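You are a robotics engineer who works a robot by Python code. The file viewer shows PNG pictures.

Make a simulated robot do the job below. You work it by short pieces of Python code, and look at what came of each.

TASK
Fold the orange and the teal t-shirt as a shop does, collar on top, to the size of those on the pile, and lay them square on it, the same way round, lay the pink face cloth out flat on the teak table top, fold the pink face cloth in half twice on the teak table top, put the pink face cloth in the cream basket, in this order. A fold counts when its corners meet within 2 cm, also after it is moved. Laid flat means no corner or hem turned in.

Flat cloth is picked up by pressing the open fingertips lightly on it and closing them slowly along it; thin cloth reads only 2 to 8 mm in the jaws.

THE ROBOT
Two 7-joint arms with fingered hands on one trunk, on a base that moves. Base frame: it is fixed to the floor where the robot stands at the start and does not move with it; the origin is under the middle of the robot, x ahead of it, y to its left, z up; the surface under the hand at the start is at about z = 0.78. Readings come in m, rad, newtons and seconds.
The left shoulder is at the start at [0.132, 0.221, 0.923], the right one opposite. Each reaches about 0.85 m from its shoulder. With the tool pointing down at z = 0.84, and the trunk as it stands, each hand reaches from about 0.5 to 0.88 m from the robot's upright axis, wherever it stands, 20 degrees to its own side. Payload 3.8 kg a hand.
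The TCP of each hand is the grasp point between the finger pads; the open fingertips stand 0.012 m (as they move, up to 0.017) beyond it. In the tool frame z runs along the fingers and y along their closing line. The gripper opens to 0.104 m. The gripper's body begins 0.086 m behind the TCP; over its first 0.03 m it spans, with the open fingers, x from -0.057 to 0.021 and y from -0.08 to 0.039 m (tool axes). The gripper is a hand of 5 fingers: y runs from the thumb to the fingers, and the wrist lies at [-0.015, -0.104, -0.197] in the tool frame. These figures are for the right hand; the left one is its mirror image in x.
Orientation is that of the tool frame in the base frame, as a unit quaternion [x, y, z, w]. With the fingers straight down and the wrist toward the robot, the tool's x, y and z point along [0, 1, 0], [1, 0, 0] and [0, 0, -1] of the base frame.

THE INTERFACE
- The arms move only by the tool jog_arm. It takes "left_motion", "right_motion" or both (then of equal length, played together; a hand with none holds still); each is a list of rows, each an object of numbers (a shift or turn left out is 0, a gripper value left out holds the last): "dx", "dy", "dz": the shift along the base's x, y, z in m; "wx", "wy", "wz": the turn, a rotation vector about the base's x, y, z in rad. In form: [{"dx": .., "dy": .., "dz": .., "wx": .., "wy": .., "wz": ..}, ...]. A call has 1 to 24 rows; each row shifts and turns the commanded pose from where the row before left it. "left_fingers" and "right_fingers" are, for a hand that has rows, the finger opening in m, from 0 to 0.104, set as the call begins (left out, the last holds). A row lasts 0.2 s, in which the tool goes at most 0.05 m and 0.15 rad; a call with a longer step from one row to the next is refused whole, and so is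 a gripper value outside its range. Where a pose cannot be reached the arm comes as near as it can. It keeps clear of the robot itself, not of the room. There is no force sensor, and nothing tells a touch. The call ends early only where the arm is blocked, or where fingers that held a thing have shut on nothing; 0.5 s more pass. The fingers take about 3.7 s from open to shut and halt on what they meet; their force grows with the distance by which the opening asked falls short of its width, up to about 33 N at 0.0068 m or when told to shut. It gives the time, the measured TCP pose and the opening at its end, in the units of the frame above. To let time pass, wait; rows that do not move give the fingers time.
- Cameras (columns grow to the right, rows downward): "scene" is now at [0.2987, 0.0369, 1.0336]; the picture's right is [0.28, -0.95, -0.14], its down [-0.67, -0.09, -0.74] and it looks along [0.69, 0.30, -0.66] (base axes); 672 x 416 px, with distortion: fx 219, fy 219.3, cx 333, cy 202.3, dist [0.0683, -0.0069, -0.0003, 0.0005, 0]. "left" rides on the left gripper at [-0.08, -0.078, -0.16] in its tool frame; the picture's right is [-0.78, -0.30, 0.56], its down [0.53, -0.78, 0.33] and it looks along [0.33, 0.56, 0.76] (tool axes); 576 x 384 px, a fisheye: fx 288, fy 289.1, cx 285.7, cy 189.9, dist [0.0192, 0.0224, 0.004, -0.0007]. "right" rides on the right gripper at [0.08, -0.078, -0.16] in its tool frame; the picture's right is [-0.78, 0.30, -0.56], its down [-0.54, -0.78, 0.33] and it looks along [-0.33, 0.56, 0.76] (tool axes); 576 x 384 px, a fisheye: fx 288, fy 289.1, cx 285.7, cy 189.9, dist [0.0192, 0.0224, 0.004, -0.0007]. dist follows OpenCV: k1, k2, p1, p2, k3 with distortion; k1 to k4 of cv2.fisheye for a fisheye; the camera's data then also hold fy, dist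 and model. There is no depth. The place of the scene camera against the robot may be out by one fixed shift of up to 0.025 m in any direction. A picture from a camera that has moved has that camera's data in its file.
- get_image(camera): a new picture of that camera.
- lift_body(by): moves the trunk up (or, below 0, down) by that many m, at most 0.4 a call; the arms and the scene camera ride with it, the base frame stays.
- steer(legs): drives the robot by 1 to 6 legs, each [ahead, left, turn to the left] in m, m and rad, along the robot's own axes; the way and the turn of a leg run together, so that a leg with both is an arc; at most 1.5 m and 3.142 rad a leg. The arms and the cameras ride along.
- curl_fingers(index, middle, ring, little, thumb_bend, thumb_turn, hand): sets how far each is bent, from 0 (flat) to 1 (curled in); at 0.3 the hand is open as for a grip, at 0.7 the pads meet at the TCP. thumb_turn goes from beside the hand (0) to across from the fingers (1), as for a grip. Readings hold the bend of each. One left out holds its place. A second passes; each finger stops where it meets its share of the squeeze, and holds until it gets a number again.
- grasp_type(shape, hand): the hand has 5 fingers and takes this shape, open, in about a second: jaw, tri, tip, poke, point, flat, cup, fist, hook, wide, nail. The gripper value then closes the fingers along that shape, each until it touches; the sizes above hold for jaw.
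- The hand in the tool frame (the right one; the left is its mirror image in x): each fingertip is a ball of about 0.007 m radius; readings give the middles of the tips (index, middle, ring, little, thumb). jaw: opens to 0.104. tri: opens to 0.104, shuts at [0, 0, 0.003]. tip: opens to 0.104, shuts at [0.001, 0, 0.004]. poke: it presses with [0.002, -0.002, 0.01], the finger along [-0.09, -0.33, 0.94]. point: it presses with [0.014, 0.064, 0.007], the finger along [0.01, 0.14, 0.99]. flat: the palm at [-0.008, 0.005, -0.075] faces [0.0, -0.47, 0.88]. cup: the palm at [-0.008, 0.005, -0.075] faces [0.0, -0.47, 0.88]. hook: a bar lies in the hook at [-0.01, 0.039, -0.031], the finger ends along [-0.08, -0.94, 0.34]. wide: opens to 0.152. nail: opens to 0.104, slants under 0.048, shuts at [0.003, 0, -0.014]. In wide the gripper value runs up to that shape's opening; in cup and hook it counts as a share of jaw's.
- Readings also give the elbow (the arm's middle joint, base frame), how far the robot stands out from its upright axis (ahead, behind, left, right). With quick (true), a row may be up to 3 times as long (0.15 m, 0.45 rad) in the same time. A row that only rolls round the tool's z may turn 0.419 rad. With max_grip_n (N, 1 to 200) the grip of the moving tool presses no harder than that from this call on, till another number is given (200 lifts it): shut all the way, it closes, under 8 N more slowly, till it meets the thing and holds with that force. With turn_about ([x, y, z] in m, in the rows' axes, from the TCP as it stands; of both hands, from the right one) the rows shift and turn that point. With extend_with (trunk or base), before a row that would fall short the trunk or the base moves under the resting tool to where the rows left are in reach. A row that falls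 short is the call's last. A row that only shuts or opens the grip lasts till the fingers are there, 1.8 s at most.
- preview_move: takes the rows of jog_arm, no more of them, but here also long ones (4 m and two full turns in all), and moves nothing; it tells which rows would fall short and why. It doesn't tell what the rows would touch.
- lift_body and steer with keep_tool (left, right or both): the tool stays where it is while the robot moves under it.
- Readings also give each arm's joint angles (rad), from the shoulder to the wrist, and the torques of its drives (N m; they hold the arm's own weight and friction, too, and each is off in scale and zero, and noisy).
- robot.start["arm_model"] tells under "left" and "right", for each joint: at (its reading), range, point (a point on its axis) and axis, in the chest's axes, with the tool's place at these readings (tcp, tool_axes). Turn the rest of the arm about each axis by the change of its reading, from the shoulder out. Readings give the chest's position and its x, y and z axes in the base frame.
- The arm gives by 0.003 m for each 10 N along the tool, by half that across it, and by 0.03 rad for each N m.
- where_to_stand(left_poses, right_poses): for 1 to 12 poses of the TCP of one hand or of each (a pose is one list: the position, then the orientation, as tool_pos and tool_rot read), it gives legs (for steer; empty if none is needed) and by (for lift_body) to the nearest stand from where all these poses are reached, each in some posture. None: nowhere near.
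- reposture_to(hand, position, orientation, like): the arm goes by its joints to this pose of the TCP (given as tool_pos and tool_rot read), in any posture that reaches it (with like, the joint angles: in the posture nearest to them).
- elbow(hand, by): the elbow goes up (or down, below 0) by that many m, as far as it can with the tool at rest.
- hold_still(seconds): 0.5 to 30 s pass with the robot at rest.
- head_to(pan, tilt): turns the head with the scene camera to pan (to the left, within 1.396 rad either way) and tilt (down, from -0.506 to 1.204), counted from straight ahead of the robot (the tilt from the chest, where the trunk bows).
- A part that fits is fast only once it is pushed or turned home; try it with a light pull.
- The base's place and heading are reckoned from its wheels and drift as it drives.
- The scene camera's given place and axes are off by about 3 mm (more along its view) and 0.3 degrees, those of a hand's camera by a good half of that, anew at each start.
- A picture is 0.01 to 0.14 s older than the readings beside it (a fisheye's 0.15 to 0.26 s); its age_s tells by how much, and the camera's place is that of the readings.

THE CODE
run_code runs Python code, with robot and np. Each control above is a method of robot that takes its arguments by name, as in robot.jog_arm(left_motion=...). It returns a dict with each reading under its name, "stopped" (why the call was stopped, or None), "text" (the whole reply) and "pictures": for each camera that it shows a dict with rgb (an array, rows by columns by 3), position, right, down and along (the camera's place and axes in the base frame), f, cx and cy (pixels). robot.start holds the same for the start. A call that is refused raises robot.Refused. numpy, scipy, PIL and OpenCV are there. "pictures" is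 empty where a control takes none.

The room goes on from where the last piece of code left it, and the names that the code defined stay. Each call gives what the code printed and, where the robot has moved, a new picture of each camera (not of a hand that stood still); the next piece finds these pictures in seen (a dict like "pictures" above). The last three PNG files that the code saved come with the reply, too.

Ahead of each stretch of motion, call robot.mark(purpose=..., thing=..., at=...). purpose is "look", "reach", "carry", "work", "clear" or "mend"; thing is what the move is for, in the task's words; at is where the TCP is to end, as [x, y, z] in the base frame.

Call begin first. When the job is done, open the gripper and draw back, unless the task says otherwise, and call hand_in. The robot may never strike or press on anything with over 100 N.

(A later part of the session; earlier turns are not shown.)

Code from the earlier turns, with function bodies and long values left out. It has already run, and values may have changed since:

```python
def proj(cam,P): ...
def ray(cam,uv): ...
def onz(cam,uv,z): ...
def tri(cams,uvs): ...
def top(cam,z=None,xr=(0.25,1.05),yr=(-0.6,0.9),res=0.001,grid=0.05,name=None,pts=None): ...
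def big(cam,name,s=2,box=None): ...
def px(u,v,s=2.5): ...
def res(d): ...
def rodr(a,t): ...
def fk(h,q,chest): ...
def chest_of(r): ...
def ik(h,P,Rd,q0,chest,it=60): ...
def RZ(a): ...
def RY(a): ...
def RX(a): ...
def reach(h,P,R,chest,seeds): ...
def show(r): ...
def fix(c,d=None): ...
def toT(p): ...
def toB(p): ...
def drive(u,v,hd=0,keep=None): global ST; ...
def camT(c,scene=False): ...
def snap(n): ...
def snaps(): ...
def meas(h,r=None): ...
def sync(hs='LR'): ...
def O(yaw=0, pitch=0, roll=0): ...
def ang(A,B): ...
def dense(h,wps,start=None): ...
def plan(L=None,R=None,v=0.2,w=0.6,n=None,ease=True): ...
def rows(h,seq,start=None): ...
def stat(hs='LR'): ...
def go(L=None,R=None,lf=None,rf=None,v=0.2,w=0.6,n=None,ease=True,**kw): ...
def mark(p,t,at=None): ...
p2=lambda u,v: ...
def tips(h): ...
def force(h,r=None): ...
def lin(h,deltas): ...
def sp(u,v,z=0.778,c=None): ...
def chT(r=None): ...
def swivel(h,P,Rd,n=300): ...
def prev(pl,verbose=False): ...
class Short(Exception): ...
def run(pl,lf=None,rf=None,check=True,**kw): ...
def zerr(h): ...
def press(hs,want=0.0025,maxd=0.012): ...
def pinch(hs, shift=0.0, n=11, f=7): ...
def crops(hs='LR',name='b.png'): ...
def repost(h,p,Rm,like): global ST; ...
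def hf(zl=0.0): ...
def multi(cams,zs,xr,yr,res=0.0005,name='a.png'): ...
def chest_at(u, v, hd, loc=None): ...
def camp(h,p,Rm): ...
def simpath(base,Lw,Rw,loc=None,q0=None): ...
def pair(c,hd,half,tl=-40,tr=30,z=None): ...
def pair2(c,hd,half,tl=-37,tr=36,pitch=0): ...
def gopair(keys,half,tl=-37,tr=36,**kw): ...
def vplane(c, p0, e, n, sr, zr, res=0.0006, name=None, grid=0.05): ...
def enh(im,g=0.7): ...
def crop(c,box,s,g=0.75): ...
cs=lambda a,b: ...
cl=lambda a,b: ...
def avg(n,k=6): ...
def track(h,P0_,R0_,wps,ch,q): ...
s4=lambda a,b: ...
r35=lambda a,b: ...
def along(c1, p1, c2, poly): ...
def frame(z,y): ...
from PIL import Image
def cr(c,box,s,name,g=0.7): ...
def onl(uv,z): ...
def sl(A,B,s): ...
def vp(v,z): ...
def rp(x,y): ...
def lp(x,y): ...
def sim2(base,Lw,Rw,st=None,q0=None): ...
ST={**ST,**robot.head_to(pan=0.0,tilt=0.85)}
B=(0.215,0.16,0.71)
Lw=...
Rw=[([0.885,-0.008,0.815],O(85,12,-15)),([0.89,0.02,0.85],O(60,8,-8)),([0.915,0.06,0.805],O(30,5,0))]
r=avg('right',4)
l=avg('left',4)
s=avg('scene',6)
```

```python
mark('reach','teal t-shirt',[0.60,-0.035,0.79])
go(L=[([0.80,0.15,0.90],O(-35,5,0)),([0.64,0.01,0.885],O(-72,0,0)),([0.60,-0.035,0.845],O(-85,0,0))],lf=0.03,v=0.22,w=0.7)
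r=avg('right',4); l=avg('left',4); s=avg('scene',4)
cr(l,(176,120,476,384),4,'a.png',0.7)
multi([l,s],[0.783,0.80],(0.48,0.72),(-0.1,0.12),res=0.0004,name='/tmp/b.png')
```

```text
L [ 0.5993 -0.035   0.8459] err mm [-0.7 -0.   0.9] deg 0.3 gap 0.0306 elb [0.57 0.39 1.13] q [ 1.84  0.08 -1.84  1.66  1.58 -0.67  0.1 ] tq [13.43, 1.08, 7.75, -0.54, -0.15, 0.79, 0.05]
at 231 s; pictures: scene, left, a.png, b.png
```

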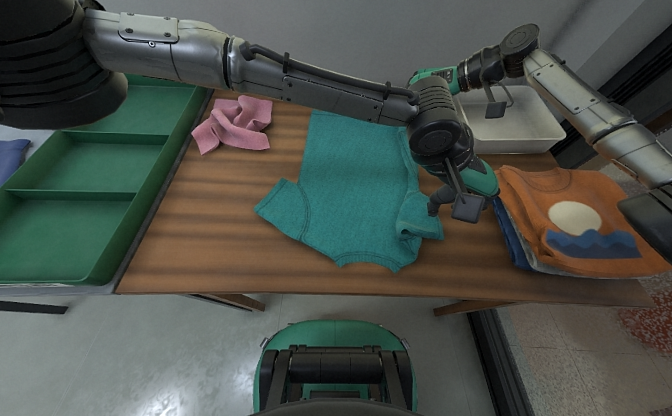

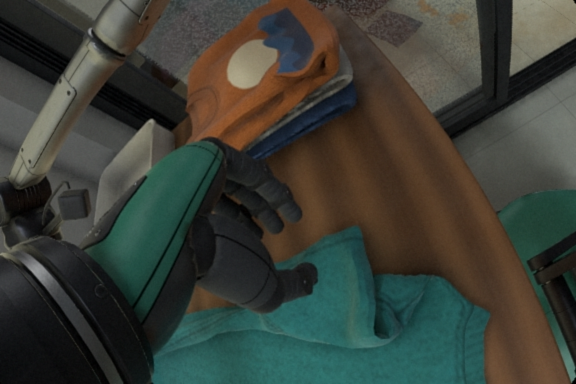

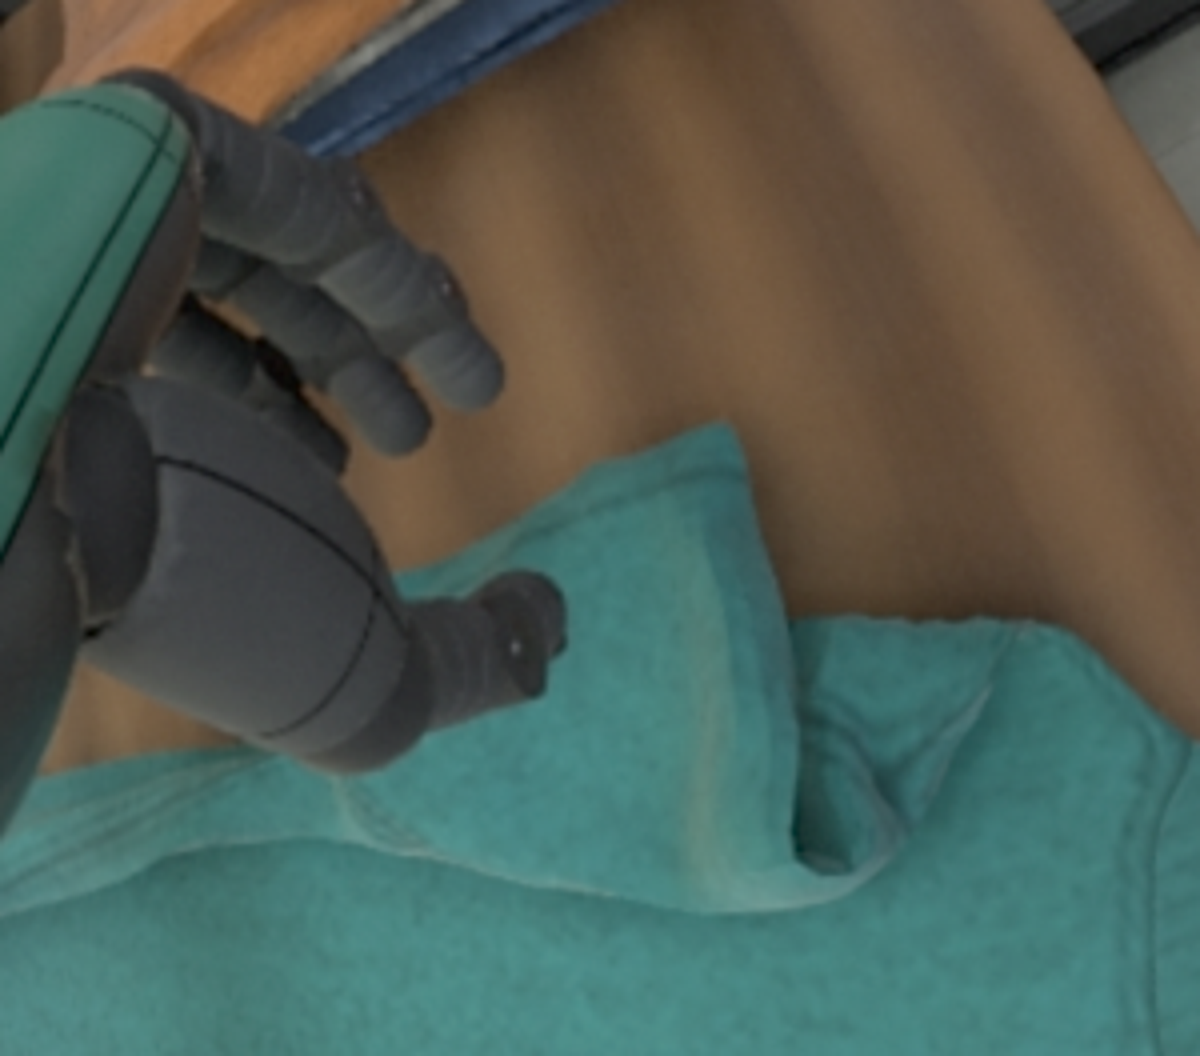

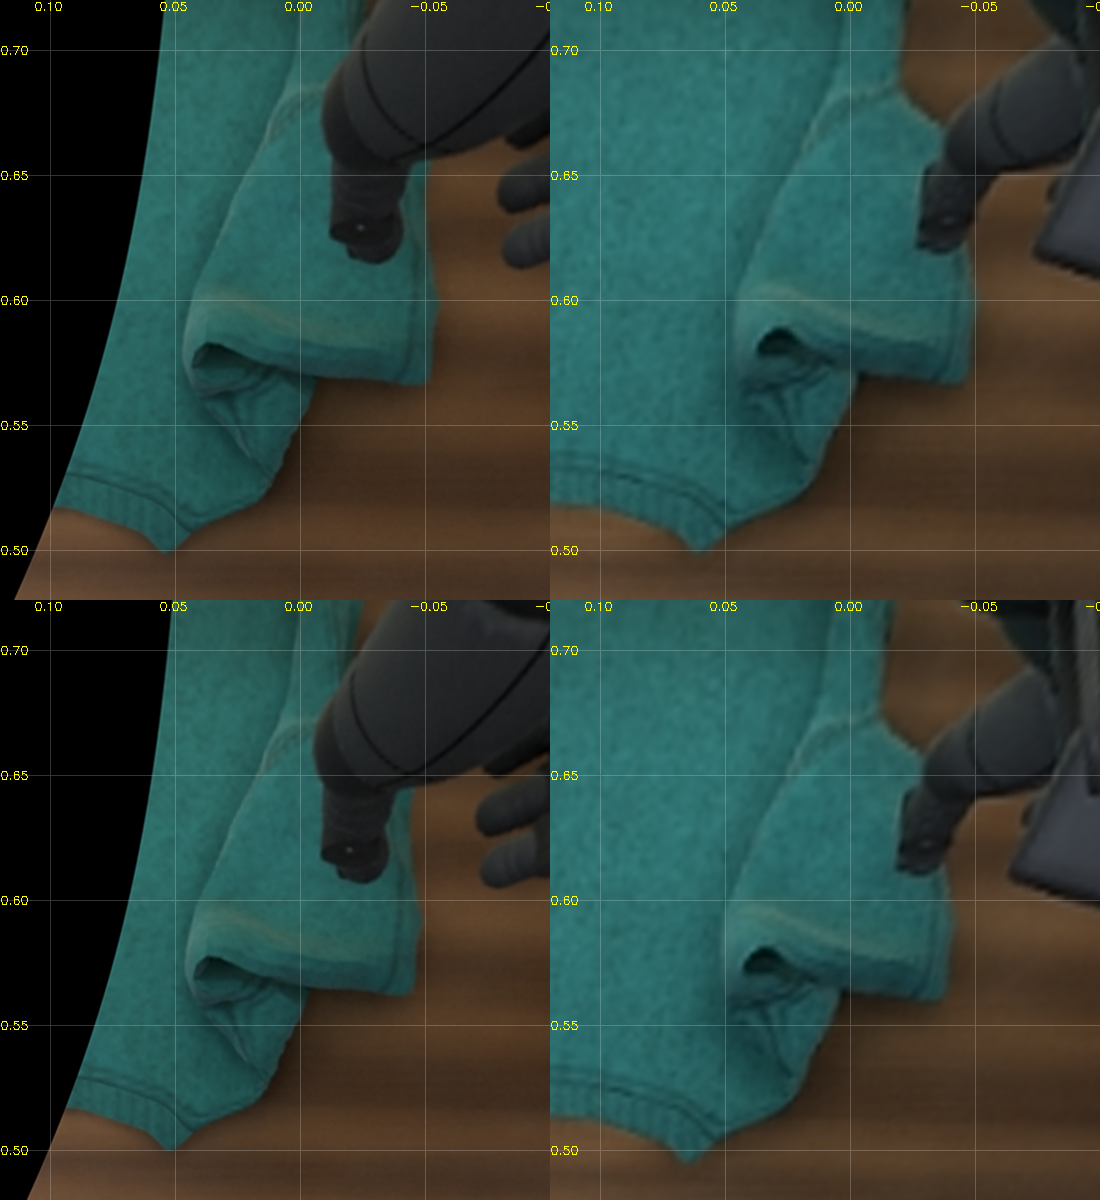

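```python
mark('reach','teal t-shirt',[0.593,-0.031,0.79])
go(L=[([0.593,-0.031,0.81],O(-88,-5,0)),([0.593,-0.031,0.7895],O(-88,-5,0))],lf=0.027,v=0.08)
press('L')
pinch('L',shift=0.006,f=8)
l=avg('left',4)
cr(l,(176,120,476,384),4,'a.png',0.7)
```

```text
L [ 0.5929 -0.0328  0.7942] err mm [-0.1 -1.8  4.7] deg 0.7 gap 0.0268 elb [0.57 0.37 1.11] q [ 1.77  0.01 -1.9   1.58  1.57 -0.67  0.03] tq [10.52, 0.7, 3.98, -0.12, -0.24, -0.23, -0.04]
L [ 0.5927 -0.0325  0.7947] err mm [-0.3 -1.5  3. ] deg 0.6 gap 0.0268 elb [0.57 0.37 1.11] q [ 1.78  0.01 -1.9   1.59  1.57 -0.67  0.03] tq [11.32, -0.38, 5.07, -0.57, -0.14, 0.05, 0.03]
L [ 0.5935 -0.0368  0.7941] err mm [0.3 0.2 2.4] deg 0.3 gap 0.0 elb [0.57 0.36 1.11] q [ 1.77 -0.01 -1.9   1.56  1.57 -0.68  0.02] tq [11.33, -0.27, 5.7, -0.49, -0.16, 0.47, -0.04]
L [[-0.0066, 0.0053, 0.0044], [0.0109, 0.0026, 0.0044], [0.0279, 0.0004, 0.0], [0.0433, 0.0007, -0.0117], [-0.0006, -0.0091, 0.0036]]
at 237 s; pictures: scene, left, a.png
```

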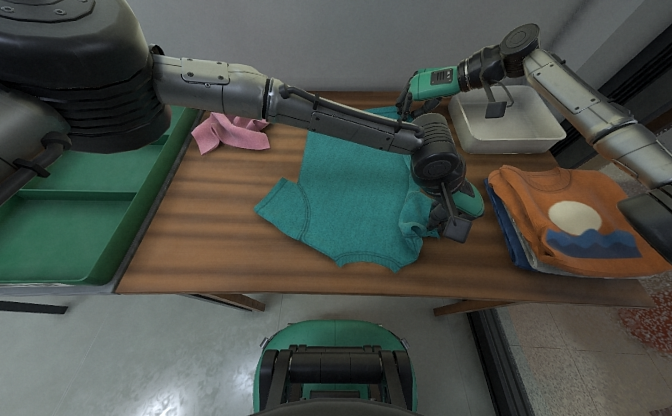

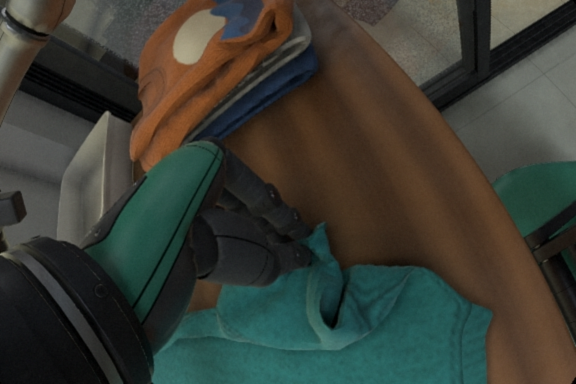

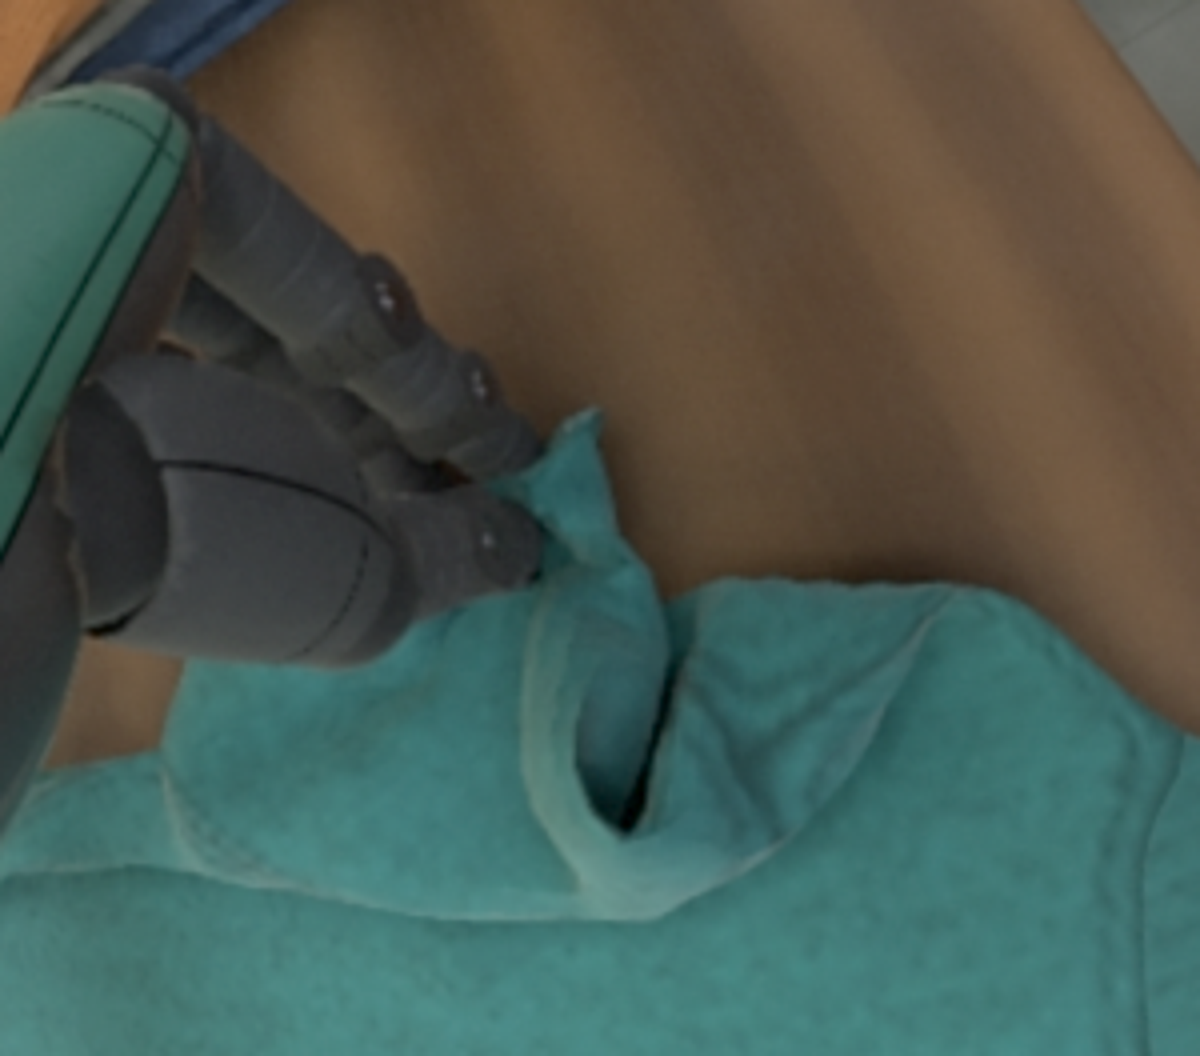

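```python
N=np.array([0.502,0.104]);HD=-3.8
def SP(s_,t_,z):
    a=np.array([np.cos(np.radians(HD)),np.sin(np.radians(HD))]);b=np.array([-a[1],a[0]])
    return np.r_[N+s_*a+t_*b,z]
Lw=[([0.60,-0.025,0.855],O(-86,-3,0)),(SP(0.12,-0.085,0.893),O(-85,0,0)),(SP(0.124,-0.02,0.855),O(-85,0,0)),(SP(0.125,0.024,0.812),O(-85,0,0))]
Rw=[([0.89,-0.004,0.832],O(72,10,-11)),(SP(0.405,-0.075,0.836),O(52,10,-6)),(SP(0.417,-0.052,0.822),O(32,10,-2)),(SP(0.424,-0.036,0.806),O(15,10,0))]
mark('work','teal t-shirt',list(Lw[-1][0]))
go(Lw,Rw,v=0.12,w=0.55)
r=avg('right',4); l=avg('left',4); s=avg('scene',4)
pts=[SP(x,t_,0) for x in np.arange(0,0.46,0.05) for t_ in (-0.09,0,0.09)]
Image.fromarray(np.hstack([top(c,z=0.787,xr=(0.46,1.0),yr=(-0.1,0.38),res=0.0007,pts=pts) for c in (s,l)])).save('/tmp/a.png')
cr(r,(0,100,400,384),3,'b.png',0.7)
```

```text
L [0.6283 0.1199 0.812 ] err mm [-0.   0.2  0. ] deg 0.4 gap 0.0 elb [0.53 0.52 1.11] q [ 1.79  0.56 -1.9   1.92  1.62 -0.64 -0.22] tq [13.2, -0.35, 7.47, 0.36, 0.02, 0.56, 0.05]
R [0.9224 0.0403 0.8065] err mm [-0.2  0.4  0.5] deg 0.3 gap 0.0 elb [ 0.51 -0.19  0.99] q [ 1.2   0.56 -1.08  1.31  0.72 -0.85  0.5 ] tq [23.46, 1.28, 6.97, 2.81, -0.25, 1.23, 0.02]
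at 240 s; pictures: scene, right, left, a.png, b.png
```

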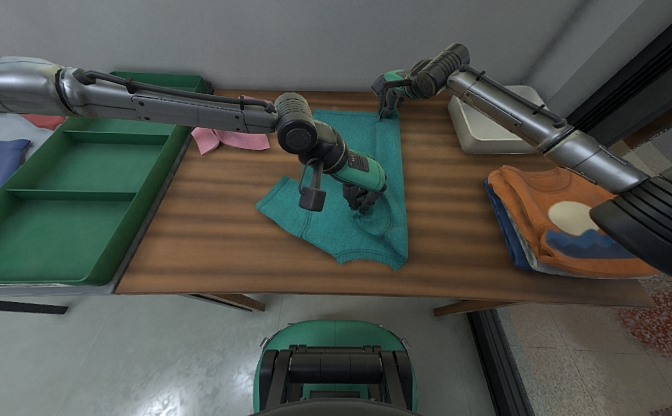

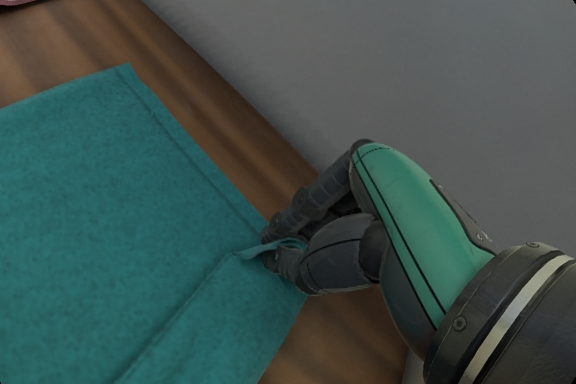

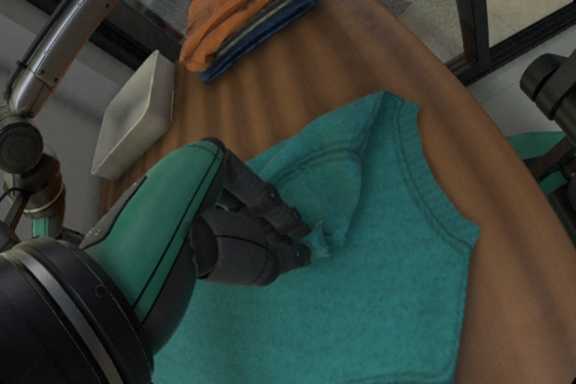

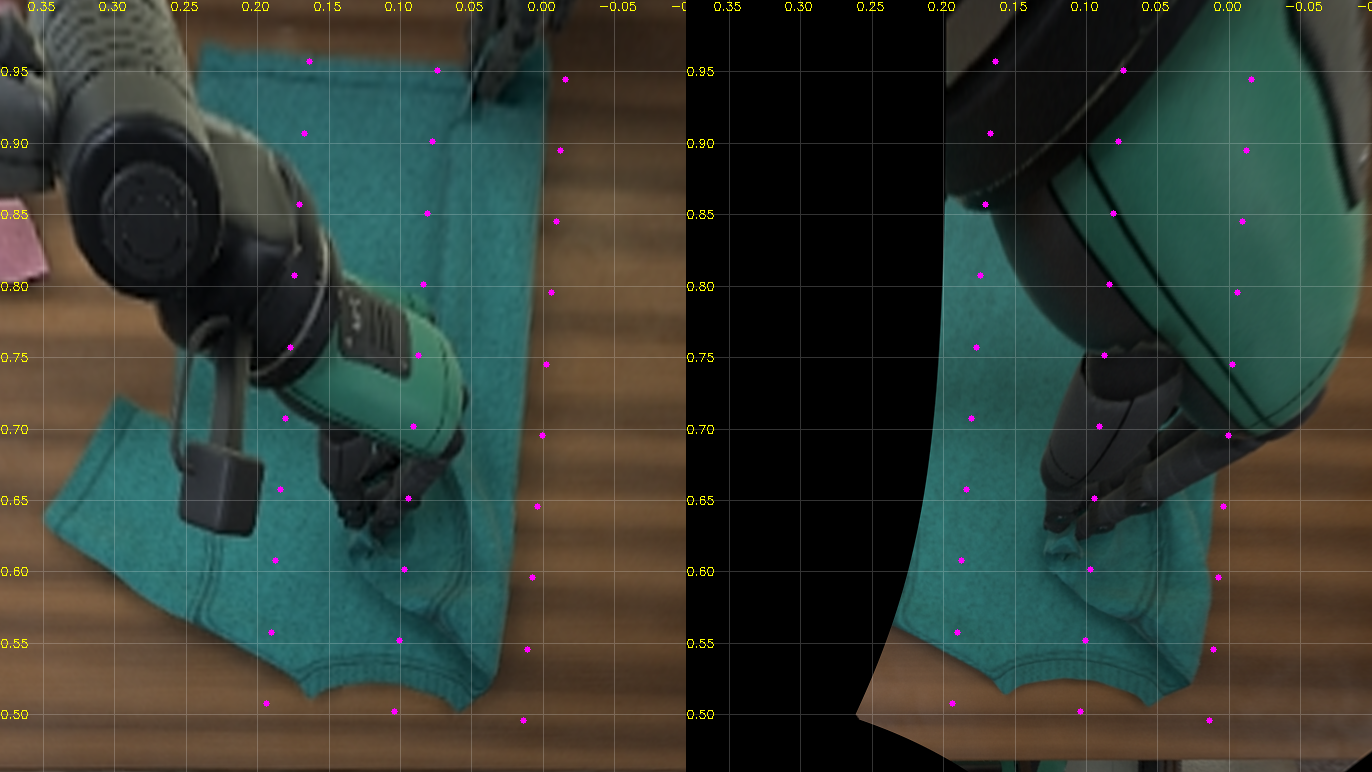

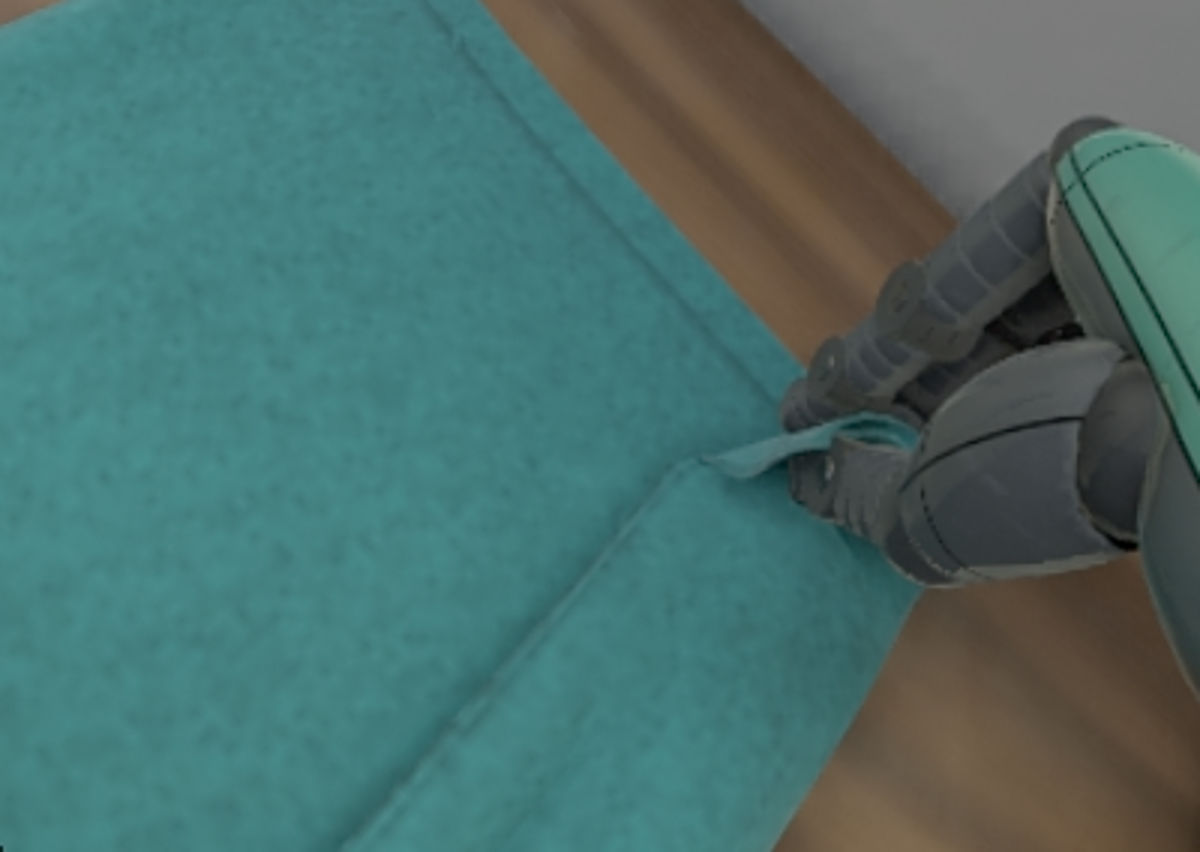

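```python
mark('clear','teal t-shirt',[0.63,0.18,0.86])
Lr=lin('L',[[0,-0.002,-0.003]]*3+[[0,0.004,0]]*2+[[0,0.012,0]]*3+[[0,0.012,0.008],[0,0.01,0.02],[0,0.008,0.025]])
Rr=lin('R',[[0,-0.002,-0.001]]*3+[[0.004,0,0]]*2+[[0.009,0,0]]*3+[[0.004,0.002,0.01],[0,0.006,0.02],[-0.006,0.012,0.025]])
run({'L':Lr,'R':Rr},lf=0.034,rf=0.034)
r=avg('right',4); l=avg('left',4); s=avg('scene',4)
Image.fromarray(np.hstack([top(c,z=0.785,xr=(0.46,1.0),yr=(-0.05,0.38),res=0.0009,pts=pts) for c in (s,l,r)])).save('/tmp/a.png')
for B in [(0.215,0.16,0.71),(0.22,0.16,12)]:
    print(B);sim2(B,[([0.66,0.31,0.79],O(-110)),([0.65,0.19,0.89],O(-100)),([0.635,0.08,0.815],O(-85))],[([0.935,0.222,0.79],O(65,0,-10)),([0.93,0.17,0.83],O(70,0,-10)),([0.925,0.125,0.80],O(75,0,-10))])
```

```text
L [0.6281 0.1876 0.8564] err mm [-0.2 -0.1  0.4] deg 0.2 gap 0.0333 elb [0.49 0.58 1.12] q [ 1.85  0.82 -1.84  2.05  1.77 -0.74 -0.39] tq [11.58, -0.56, 7.41, -0.23, 0.24, 0.56, 0.0]
R [0.9552 0.0536 0.858 ] err mm [-0.5 -0.4 -0. ] deg 0.3 gap 0.0319 elb [ 0.54 -0.16  1.01] q [ 1.34  0.46 -1.08  1.16  0.79 -0.91  0.43] tq [25.24, -0.36, 6.78, 2.18, -0.18, 1.22, -0.01]
(0.215, 0.16, 0.71)
L 0 e0.000 m0.74(j5) elb [0.47 0.6  1.08] wr [0.71 0.4  0.99] q [ 1.64  0.93 -1.77  1.71  2.12 -1.09 -1.39]
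L 1 e0.000 m0.65(j4) elb [0.51 0.57 1.12] wr [0.68 0.29 1.09] q [ 1.84  0.74 -1.73  1.86  2.06 -0.97 -0.83]
L 2 e0.000 m0.63(j3) elb [0.55 0.48 1.12] wr [0.64 0.19 1.01] q [ 1.83  0.42 -1.93  1.82  1.68 -0.59 -0.19]
R 0 e0.012 m0.29(j2) elb [0.56 0.01 1.04] wr [0.86 0.13 0.99] q [ 1.45 -0.11 -1.1   0.39  1.33 -0.86 -0.86]
R 1 e0.000 m0.44(j2) elb [ 0.57 -0.04  1.05] wr [0.88 0.08 1.03] q [ 1.49  0.04 -1.09  0.52  1.43 -1.01 -0.96]
R 2 e0.000 m0.51(j4) elb [ 0.56 -0.06  1.03] wr [0.88 0.03 1.  ] q [ 1.43  0.13 -1.05  0.54  1.49 -1.04 -1.15]
(0.22, 0.16, 12)
L 0 e0.000 m0.74(j5) elb [0.45 0.59 1.07] wr [0.71 0.4  0.99] q [ 1.61  0.62 -1.73  1.52  2.13 -1.16 -1.43]
L 1 e0.000 m0.76(j5) elb [0.48 0.55 1.12] wr [0.68 0.29 1.09] q [ 1.8   0.45 -1.69  1.67  2.1  -1.02 -0.91]
L 2 e0.000 m0.56(j2) elb [0.52 0.47 1.11] wr [0.64 0.19 1.01] q [ 1.8   0.16 -1.89  1.64  1.82 -0.63 -0.37]
R 0 e0.000 m0.74(j2) elb [ 0.6  -0.05  1.01] wr [0.87 0.14 0.99] q [ 1.34  0.33 -1.12  0.89  1.26 -0.9  -0.57]
R 1 e0.000 m0.90(j2) elb [ 0.6  -0.1   1.02] wr [0.88 0.08 1.03] q [ 1.35  0.5  -1.07  1.05  1.36 -1.02 -0.68]
R 2 e0.000 m0.98(j2) elb [ 0.59 -0.13  1.  ] wr [0.88 0.03 1.  ] q [ 1.27  0.58 -1.03  1.05  1.46 -1.02 -0.9 ]
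at 243 s; pictures: scene, right, left, a.png
```

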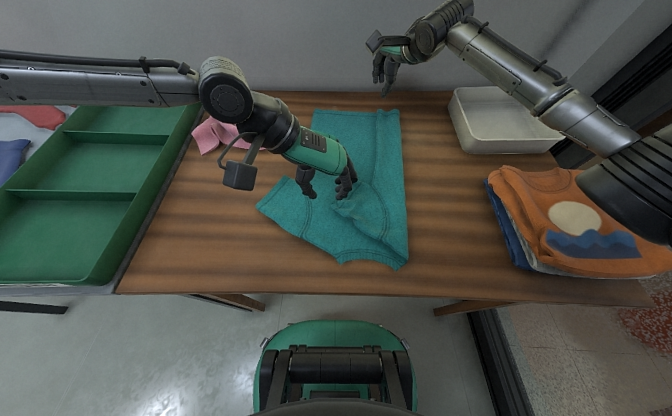

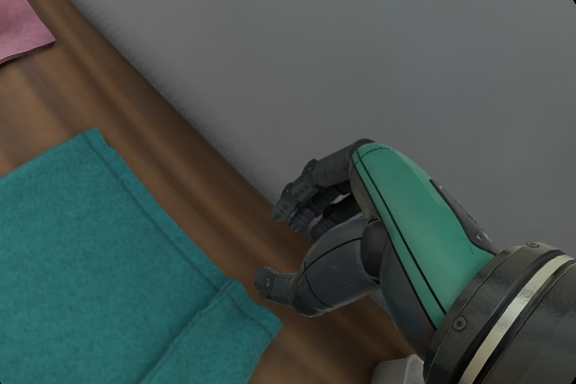

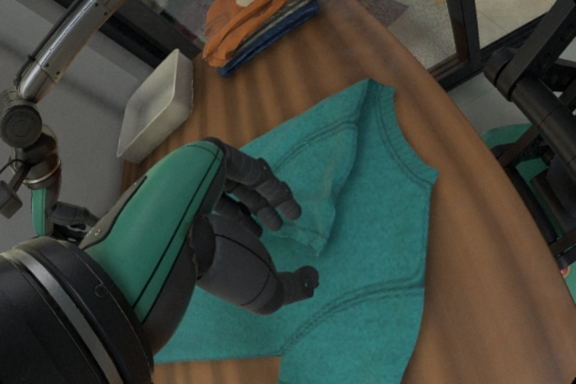

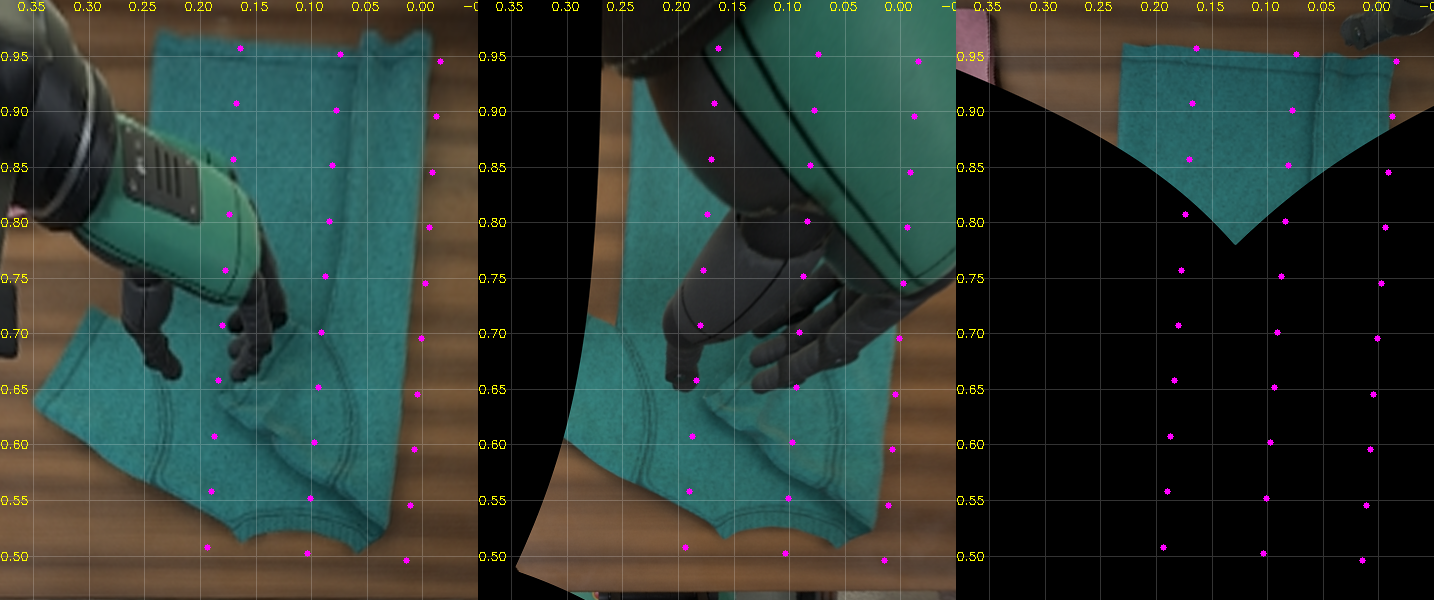

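```python
mark('reach','teal t-shirt',[0.94,0.21,0.79])
drive(0.218,0.16,12);sync();stat()
go([([0.652,0.304,0.835],O(-105))],[([0.938,0.208,0.835],O(68,0,-10))],lf=0.03,rf=0.03,v=0.15,w=0.7)
r=avg('right',4); l=avg('left',4); s=avg('scene',4)
Image.fromarray(np.vstack([np.hstack([top(c,z=0.783,xr=(0.83,1.0),yr=(0.1,0.3),res=0.0004,grid=0.02) for c in (r,s)]),np.hstack([top(c,z=0.783,xr=(0.57,0.76),yr=(0.18,0.38),res=0.0004,grid=0.02) for c in (l,s)])])).save('/tmp/a.png')
```

```text
base [0.219 0.161 0.   ] 12.46 None
L [0.6182 0.2658 0.856 ] err mm [0. 0. 0.] deg 0.0 gap 0.0333 elb [0.41 0.63 1.12] q [ 1.85  0.82 -1.84  2.05  1.77 -0.74 -0.39] tq [12.3, -0.54, 7.28, -0.21, 0.14, 0.55, 0.04]
R [0.965  0.1974 0.8581] err mm [0. 0. 0.] deg 0.0 gap 0.0319 elb [ 0.6  -0.09  1.01] q [ 1.34  0.46 -1.08  1.16  0.79 -0.91  0.43] tq [24.3, 0.3, 6.9, 2.68, -0.17, 1.31, 0.04]
L [0.6513 0.3047 0.8355] err mm [-0.7  0.7  0.5] deg 0.3 gap 0.0315 elb [0.44 0.6  1.09] q [ 1.68  0.69 -1.7   1.64  2.13 -1.14 -1.27] tq [13.74, -0.28, 7.63, 0.15, 0.62, 0.16, 0.04]
R [0.938  0.2094 0.8353] err mm [-0.   1.4  0.3] deg 0.2 gap 0.0286 elb [ 0.61 -0.06  1.02] q [ 1.39  0.36 -1.06  0.92  1.29 -1.01 -0.64] tq [25.2, 0.25, 5.85, 2.76, 0.3, 0.86, 0.06]
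at 246 s; pictures: scene, right, left, a.png
```

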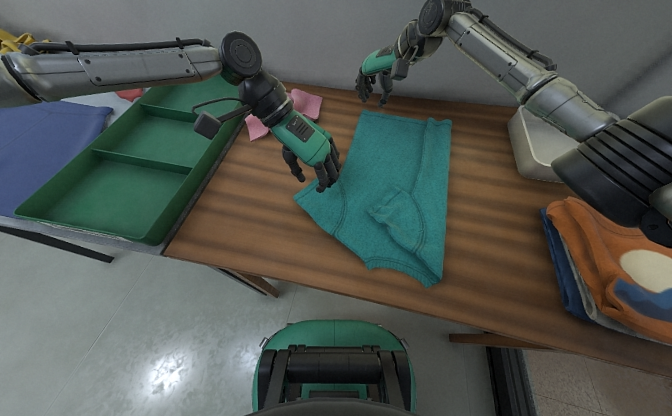

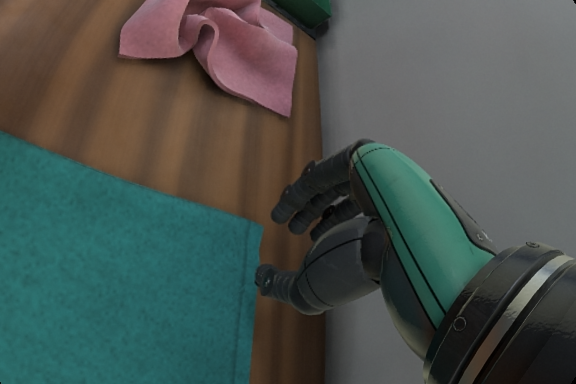

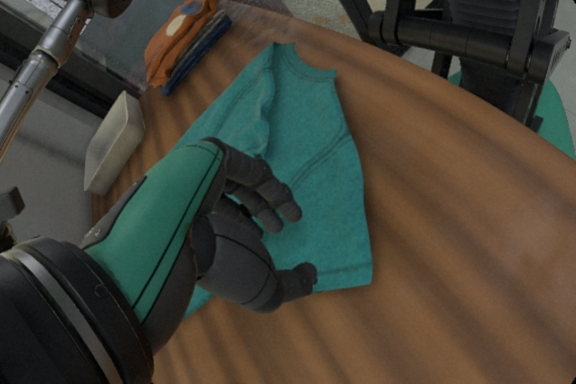

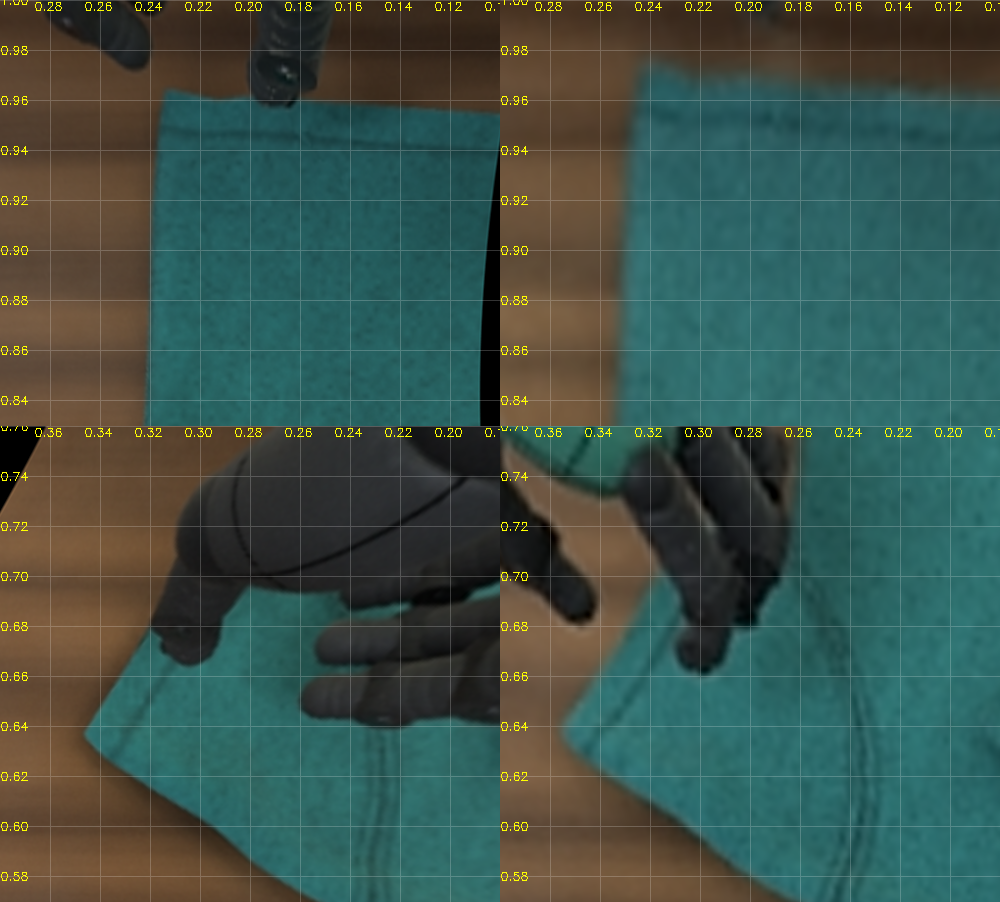

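```python
mark('reach','teal t-shirt',[0.933,0.211,0.79])
go([([0.656,0.305,0.805],O(-106)),([0.656,0.305,0.7895],O(-106))],[([0.933,0.2105,0.805],O(72,0,-8)),([0.933,0.2105,0.7895],O(72,0,-8))],v=0.08)
press('LR')
pinch('LR',shift={'L':0.008,'R':-0.008},f=8)
r=avg('right',3); l=avg('left',3)
cr(l,(176,140,426,384),4,'a.png',0.7);cr(r,(130,140,380,384),4,'b.png',0.7)
```

```text
L [0.6554 0.3053 0.7923] err mm [-0.6  0.3  2.8] deg 0.5 gap 0.0319 elb [0.44 0.59 1.07] q [ 1.62  0.65 -1.73  1.57  2.11 -1.1  -1.35] tq [11.5, 0.34, 4.89, 0.88, 0.15, 0.11, -0.01]
R [0.9318 0.2119 0.7921] err mm [-1.2  1.4  2.6] deg 0.4 gap 0.0286 elb [ 0.6  -0.05  1.01] q [ 1.34  0.3  -1.03  0.78  1.36 -0.98 -0.82] tq [22.44, -0.27, 3.52, 2.26, 0.11, 0.55, 0.0]
L [0.6554 0.3053 0.7923] err mm [-0.6  0.3  2.8] deg 0.5 gap 0.0319 elb [0.44 0.59 1.07] q [ 1.62  0.65 -1.73  1.57  2.11 -1.1  -1.35] tq [11.5, 0.34, 4.89, 0.88, 0.15, 0.11, -0.01]
R [0.9318 0.2119 0.7921] err mm [-1.2  1.4  2.6] deg 0.4 gap 0.0286 elb [ 0.6  -0.05  1.01] q [ 1.34  0.3  -1.03  0.78  1.36 -0.98 -0.82] tq [22.44, -0.27, 3.52, 2.26, 0.11, 0.55, 0.0]
L [0.6541 0.2982 0.7936] err mm [0.3 0.9 4.1] deg 0.4 gap 0.0 elb [0.45 0.59 1.07] q [ 1.62  0.64 -1.73  1.58  2.1  -1.09 -1.33] tq [10.63, 0.24, 4.71, 0.6, 0.16, 0.12, -0.06]
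R [0.9301 0.2053 0.7924] err mm [-0.5  2.4  2.9] deg 0.4 gap 0.0 elb [ 0.6  -0.05  1.01] q [ 1.32  0.33 -1.03  0.83  1.35 -0.99 -0.81] tq [21.77, 0.25, 4.13, 2.24, 0.04, 0.33, -0.01]
L [[-0.0058, 0.0034, 0.0043], [0.0113, 0.0022, 0.0044], [0.028, -0.0009, -0.0008], [0.0432, 0.0005, -0.012], [0.0017, -0.0107, 0.0035]]
R [[0.0072, 0.0022, 0.0042], [-0.0104, 0.0025, 0.0053], [-0.0278, -0.0006, 0.0003], [-0.0432, 0.0025, -0.0118], [-0.0008, -0.01, 0.0041]]
at 250 s; pictures: scene, right, left, a.png, b.png
```

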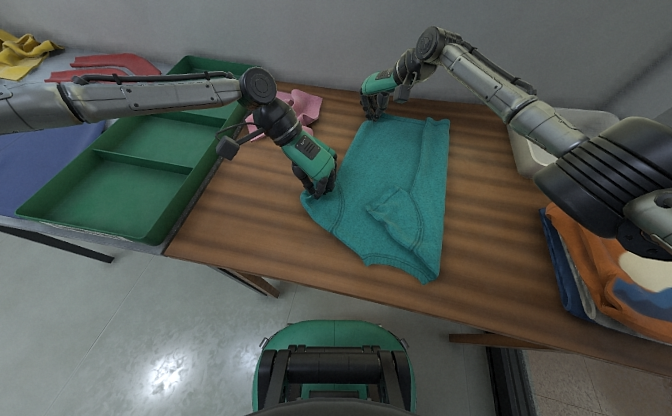

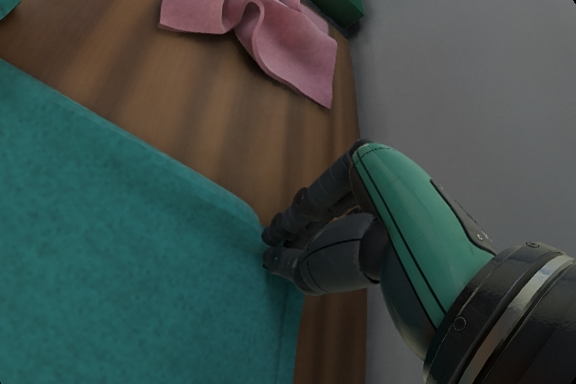

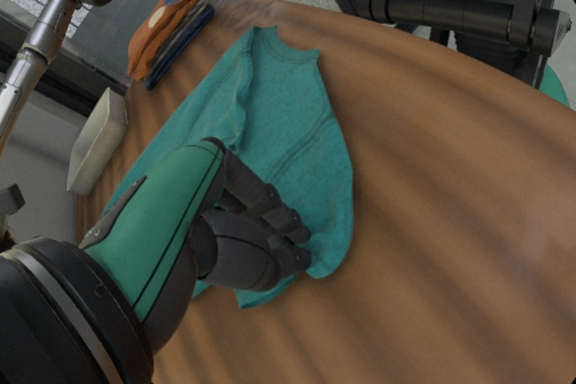

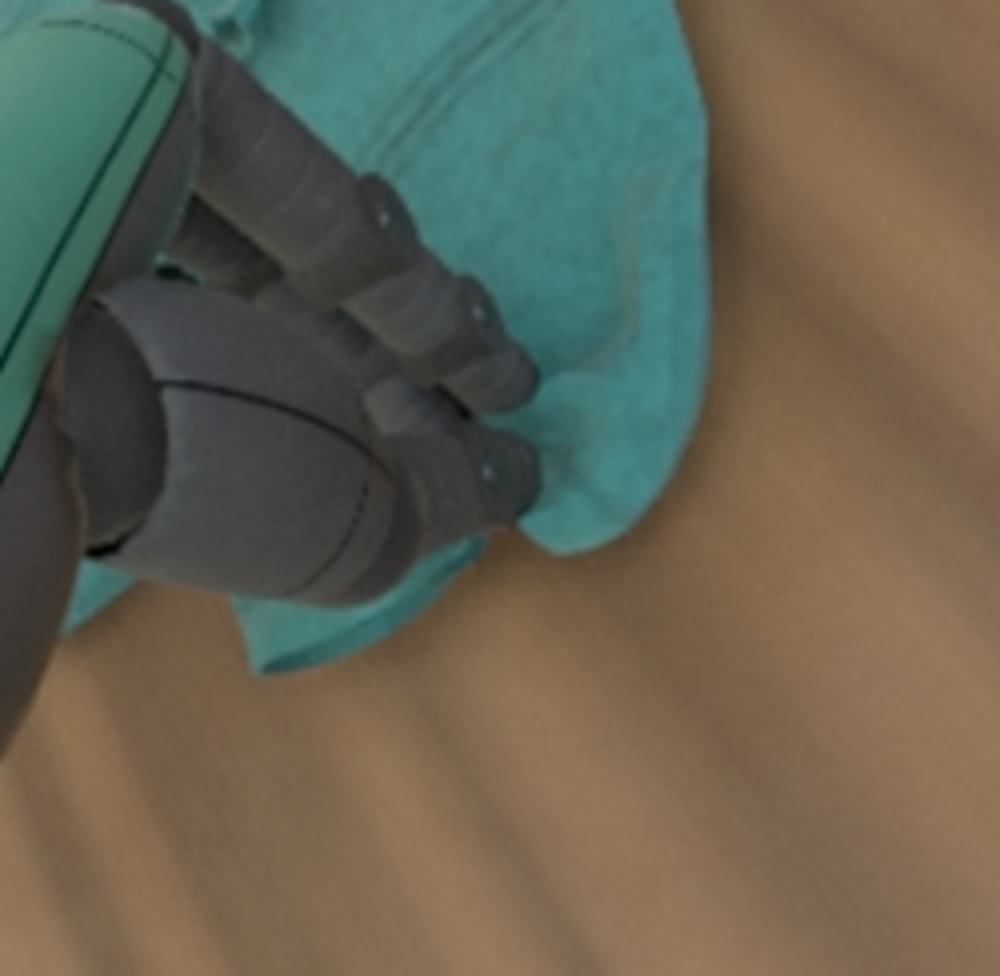

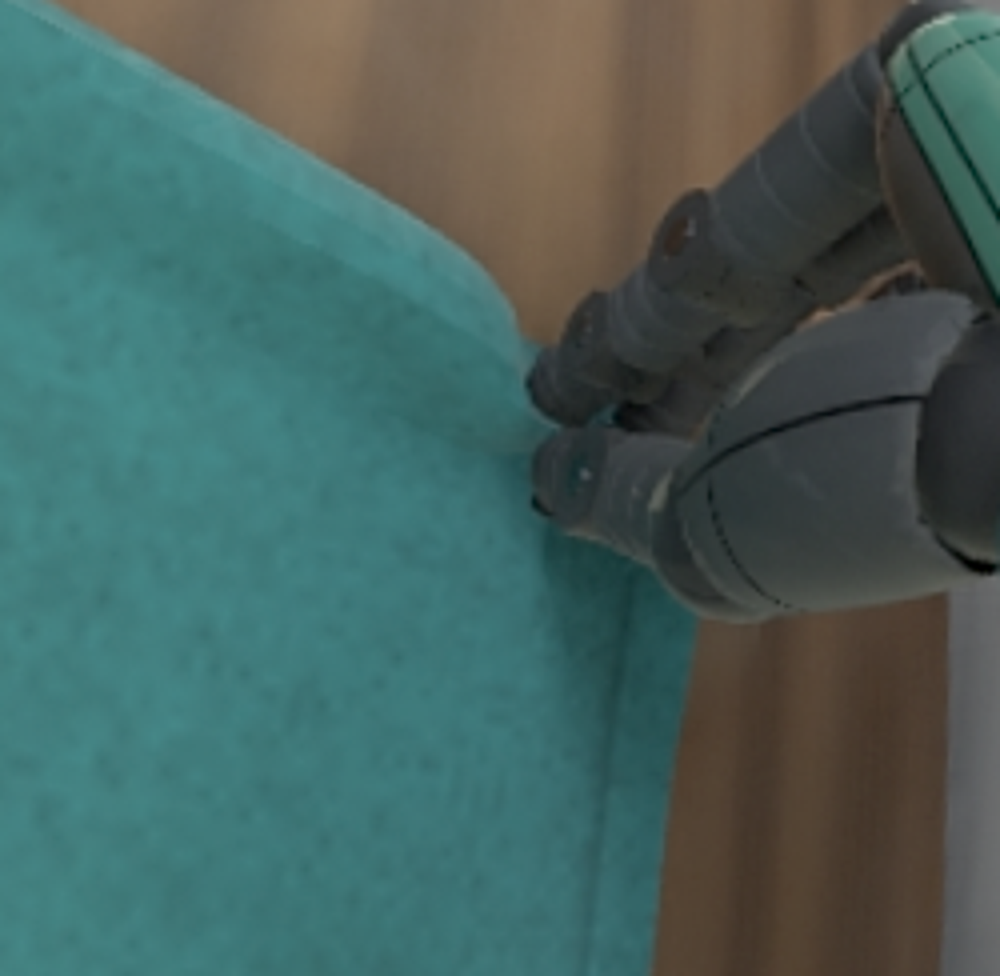

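```python
s=avg('scene',5)
top(s,z=0.787,xr=(0.46,1.0),yr=(-0.06,0.38),res=0.0005,grid=0.02,name='/tmp/a.png');
top(l,z=0.785,xr=(0.46,0.76),yr=(-0.02,0.38),res=0.0005,grid=0.02,name='/tmp/b.png');
```

```text
at 250 s; pictures: a.png, b.png
```

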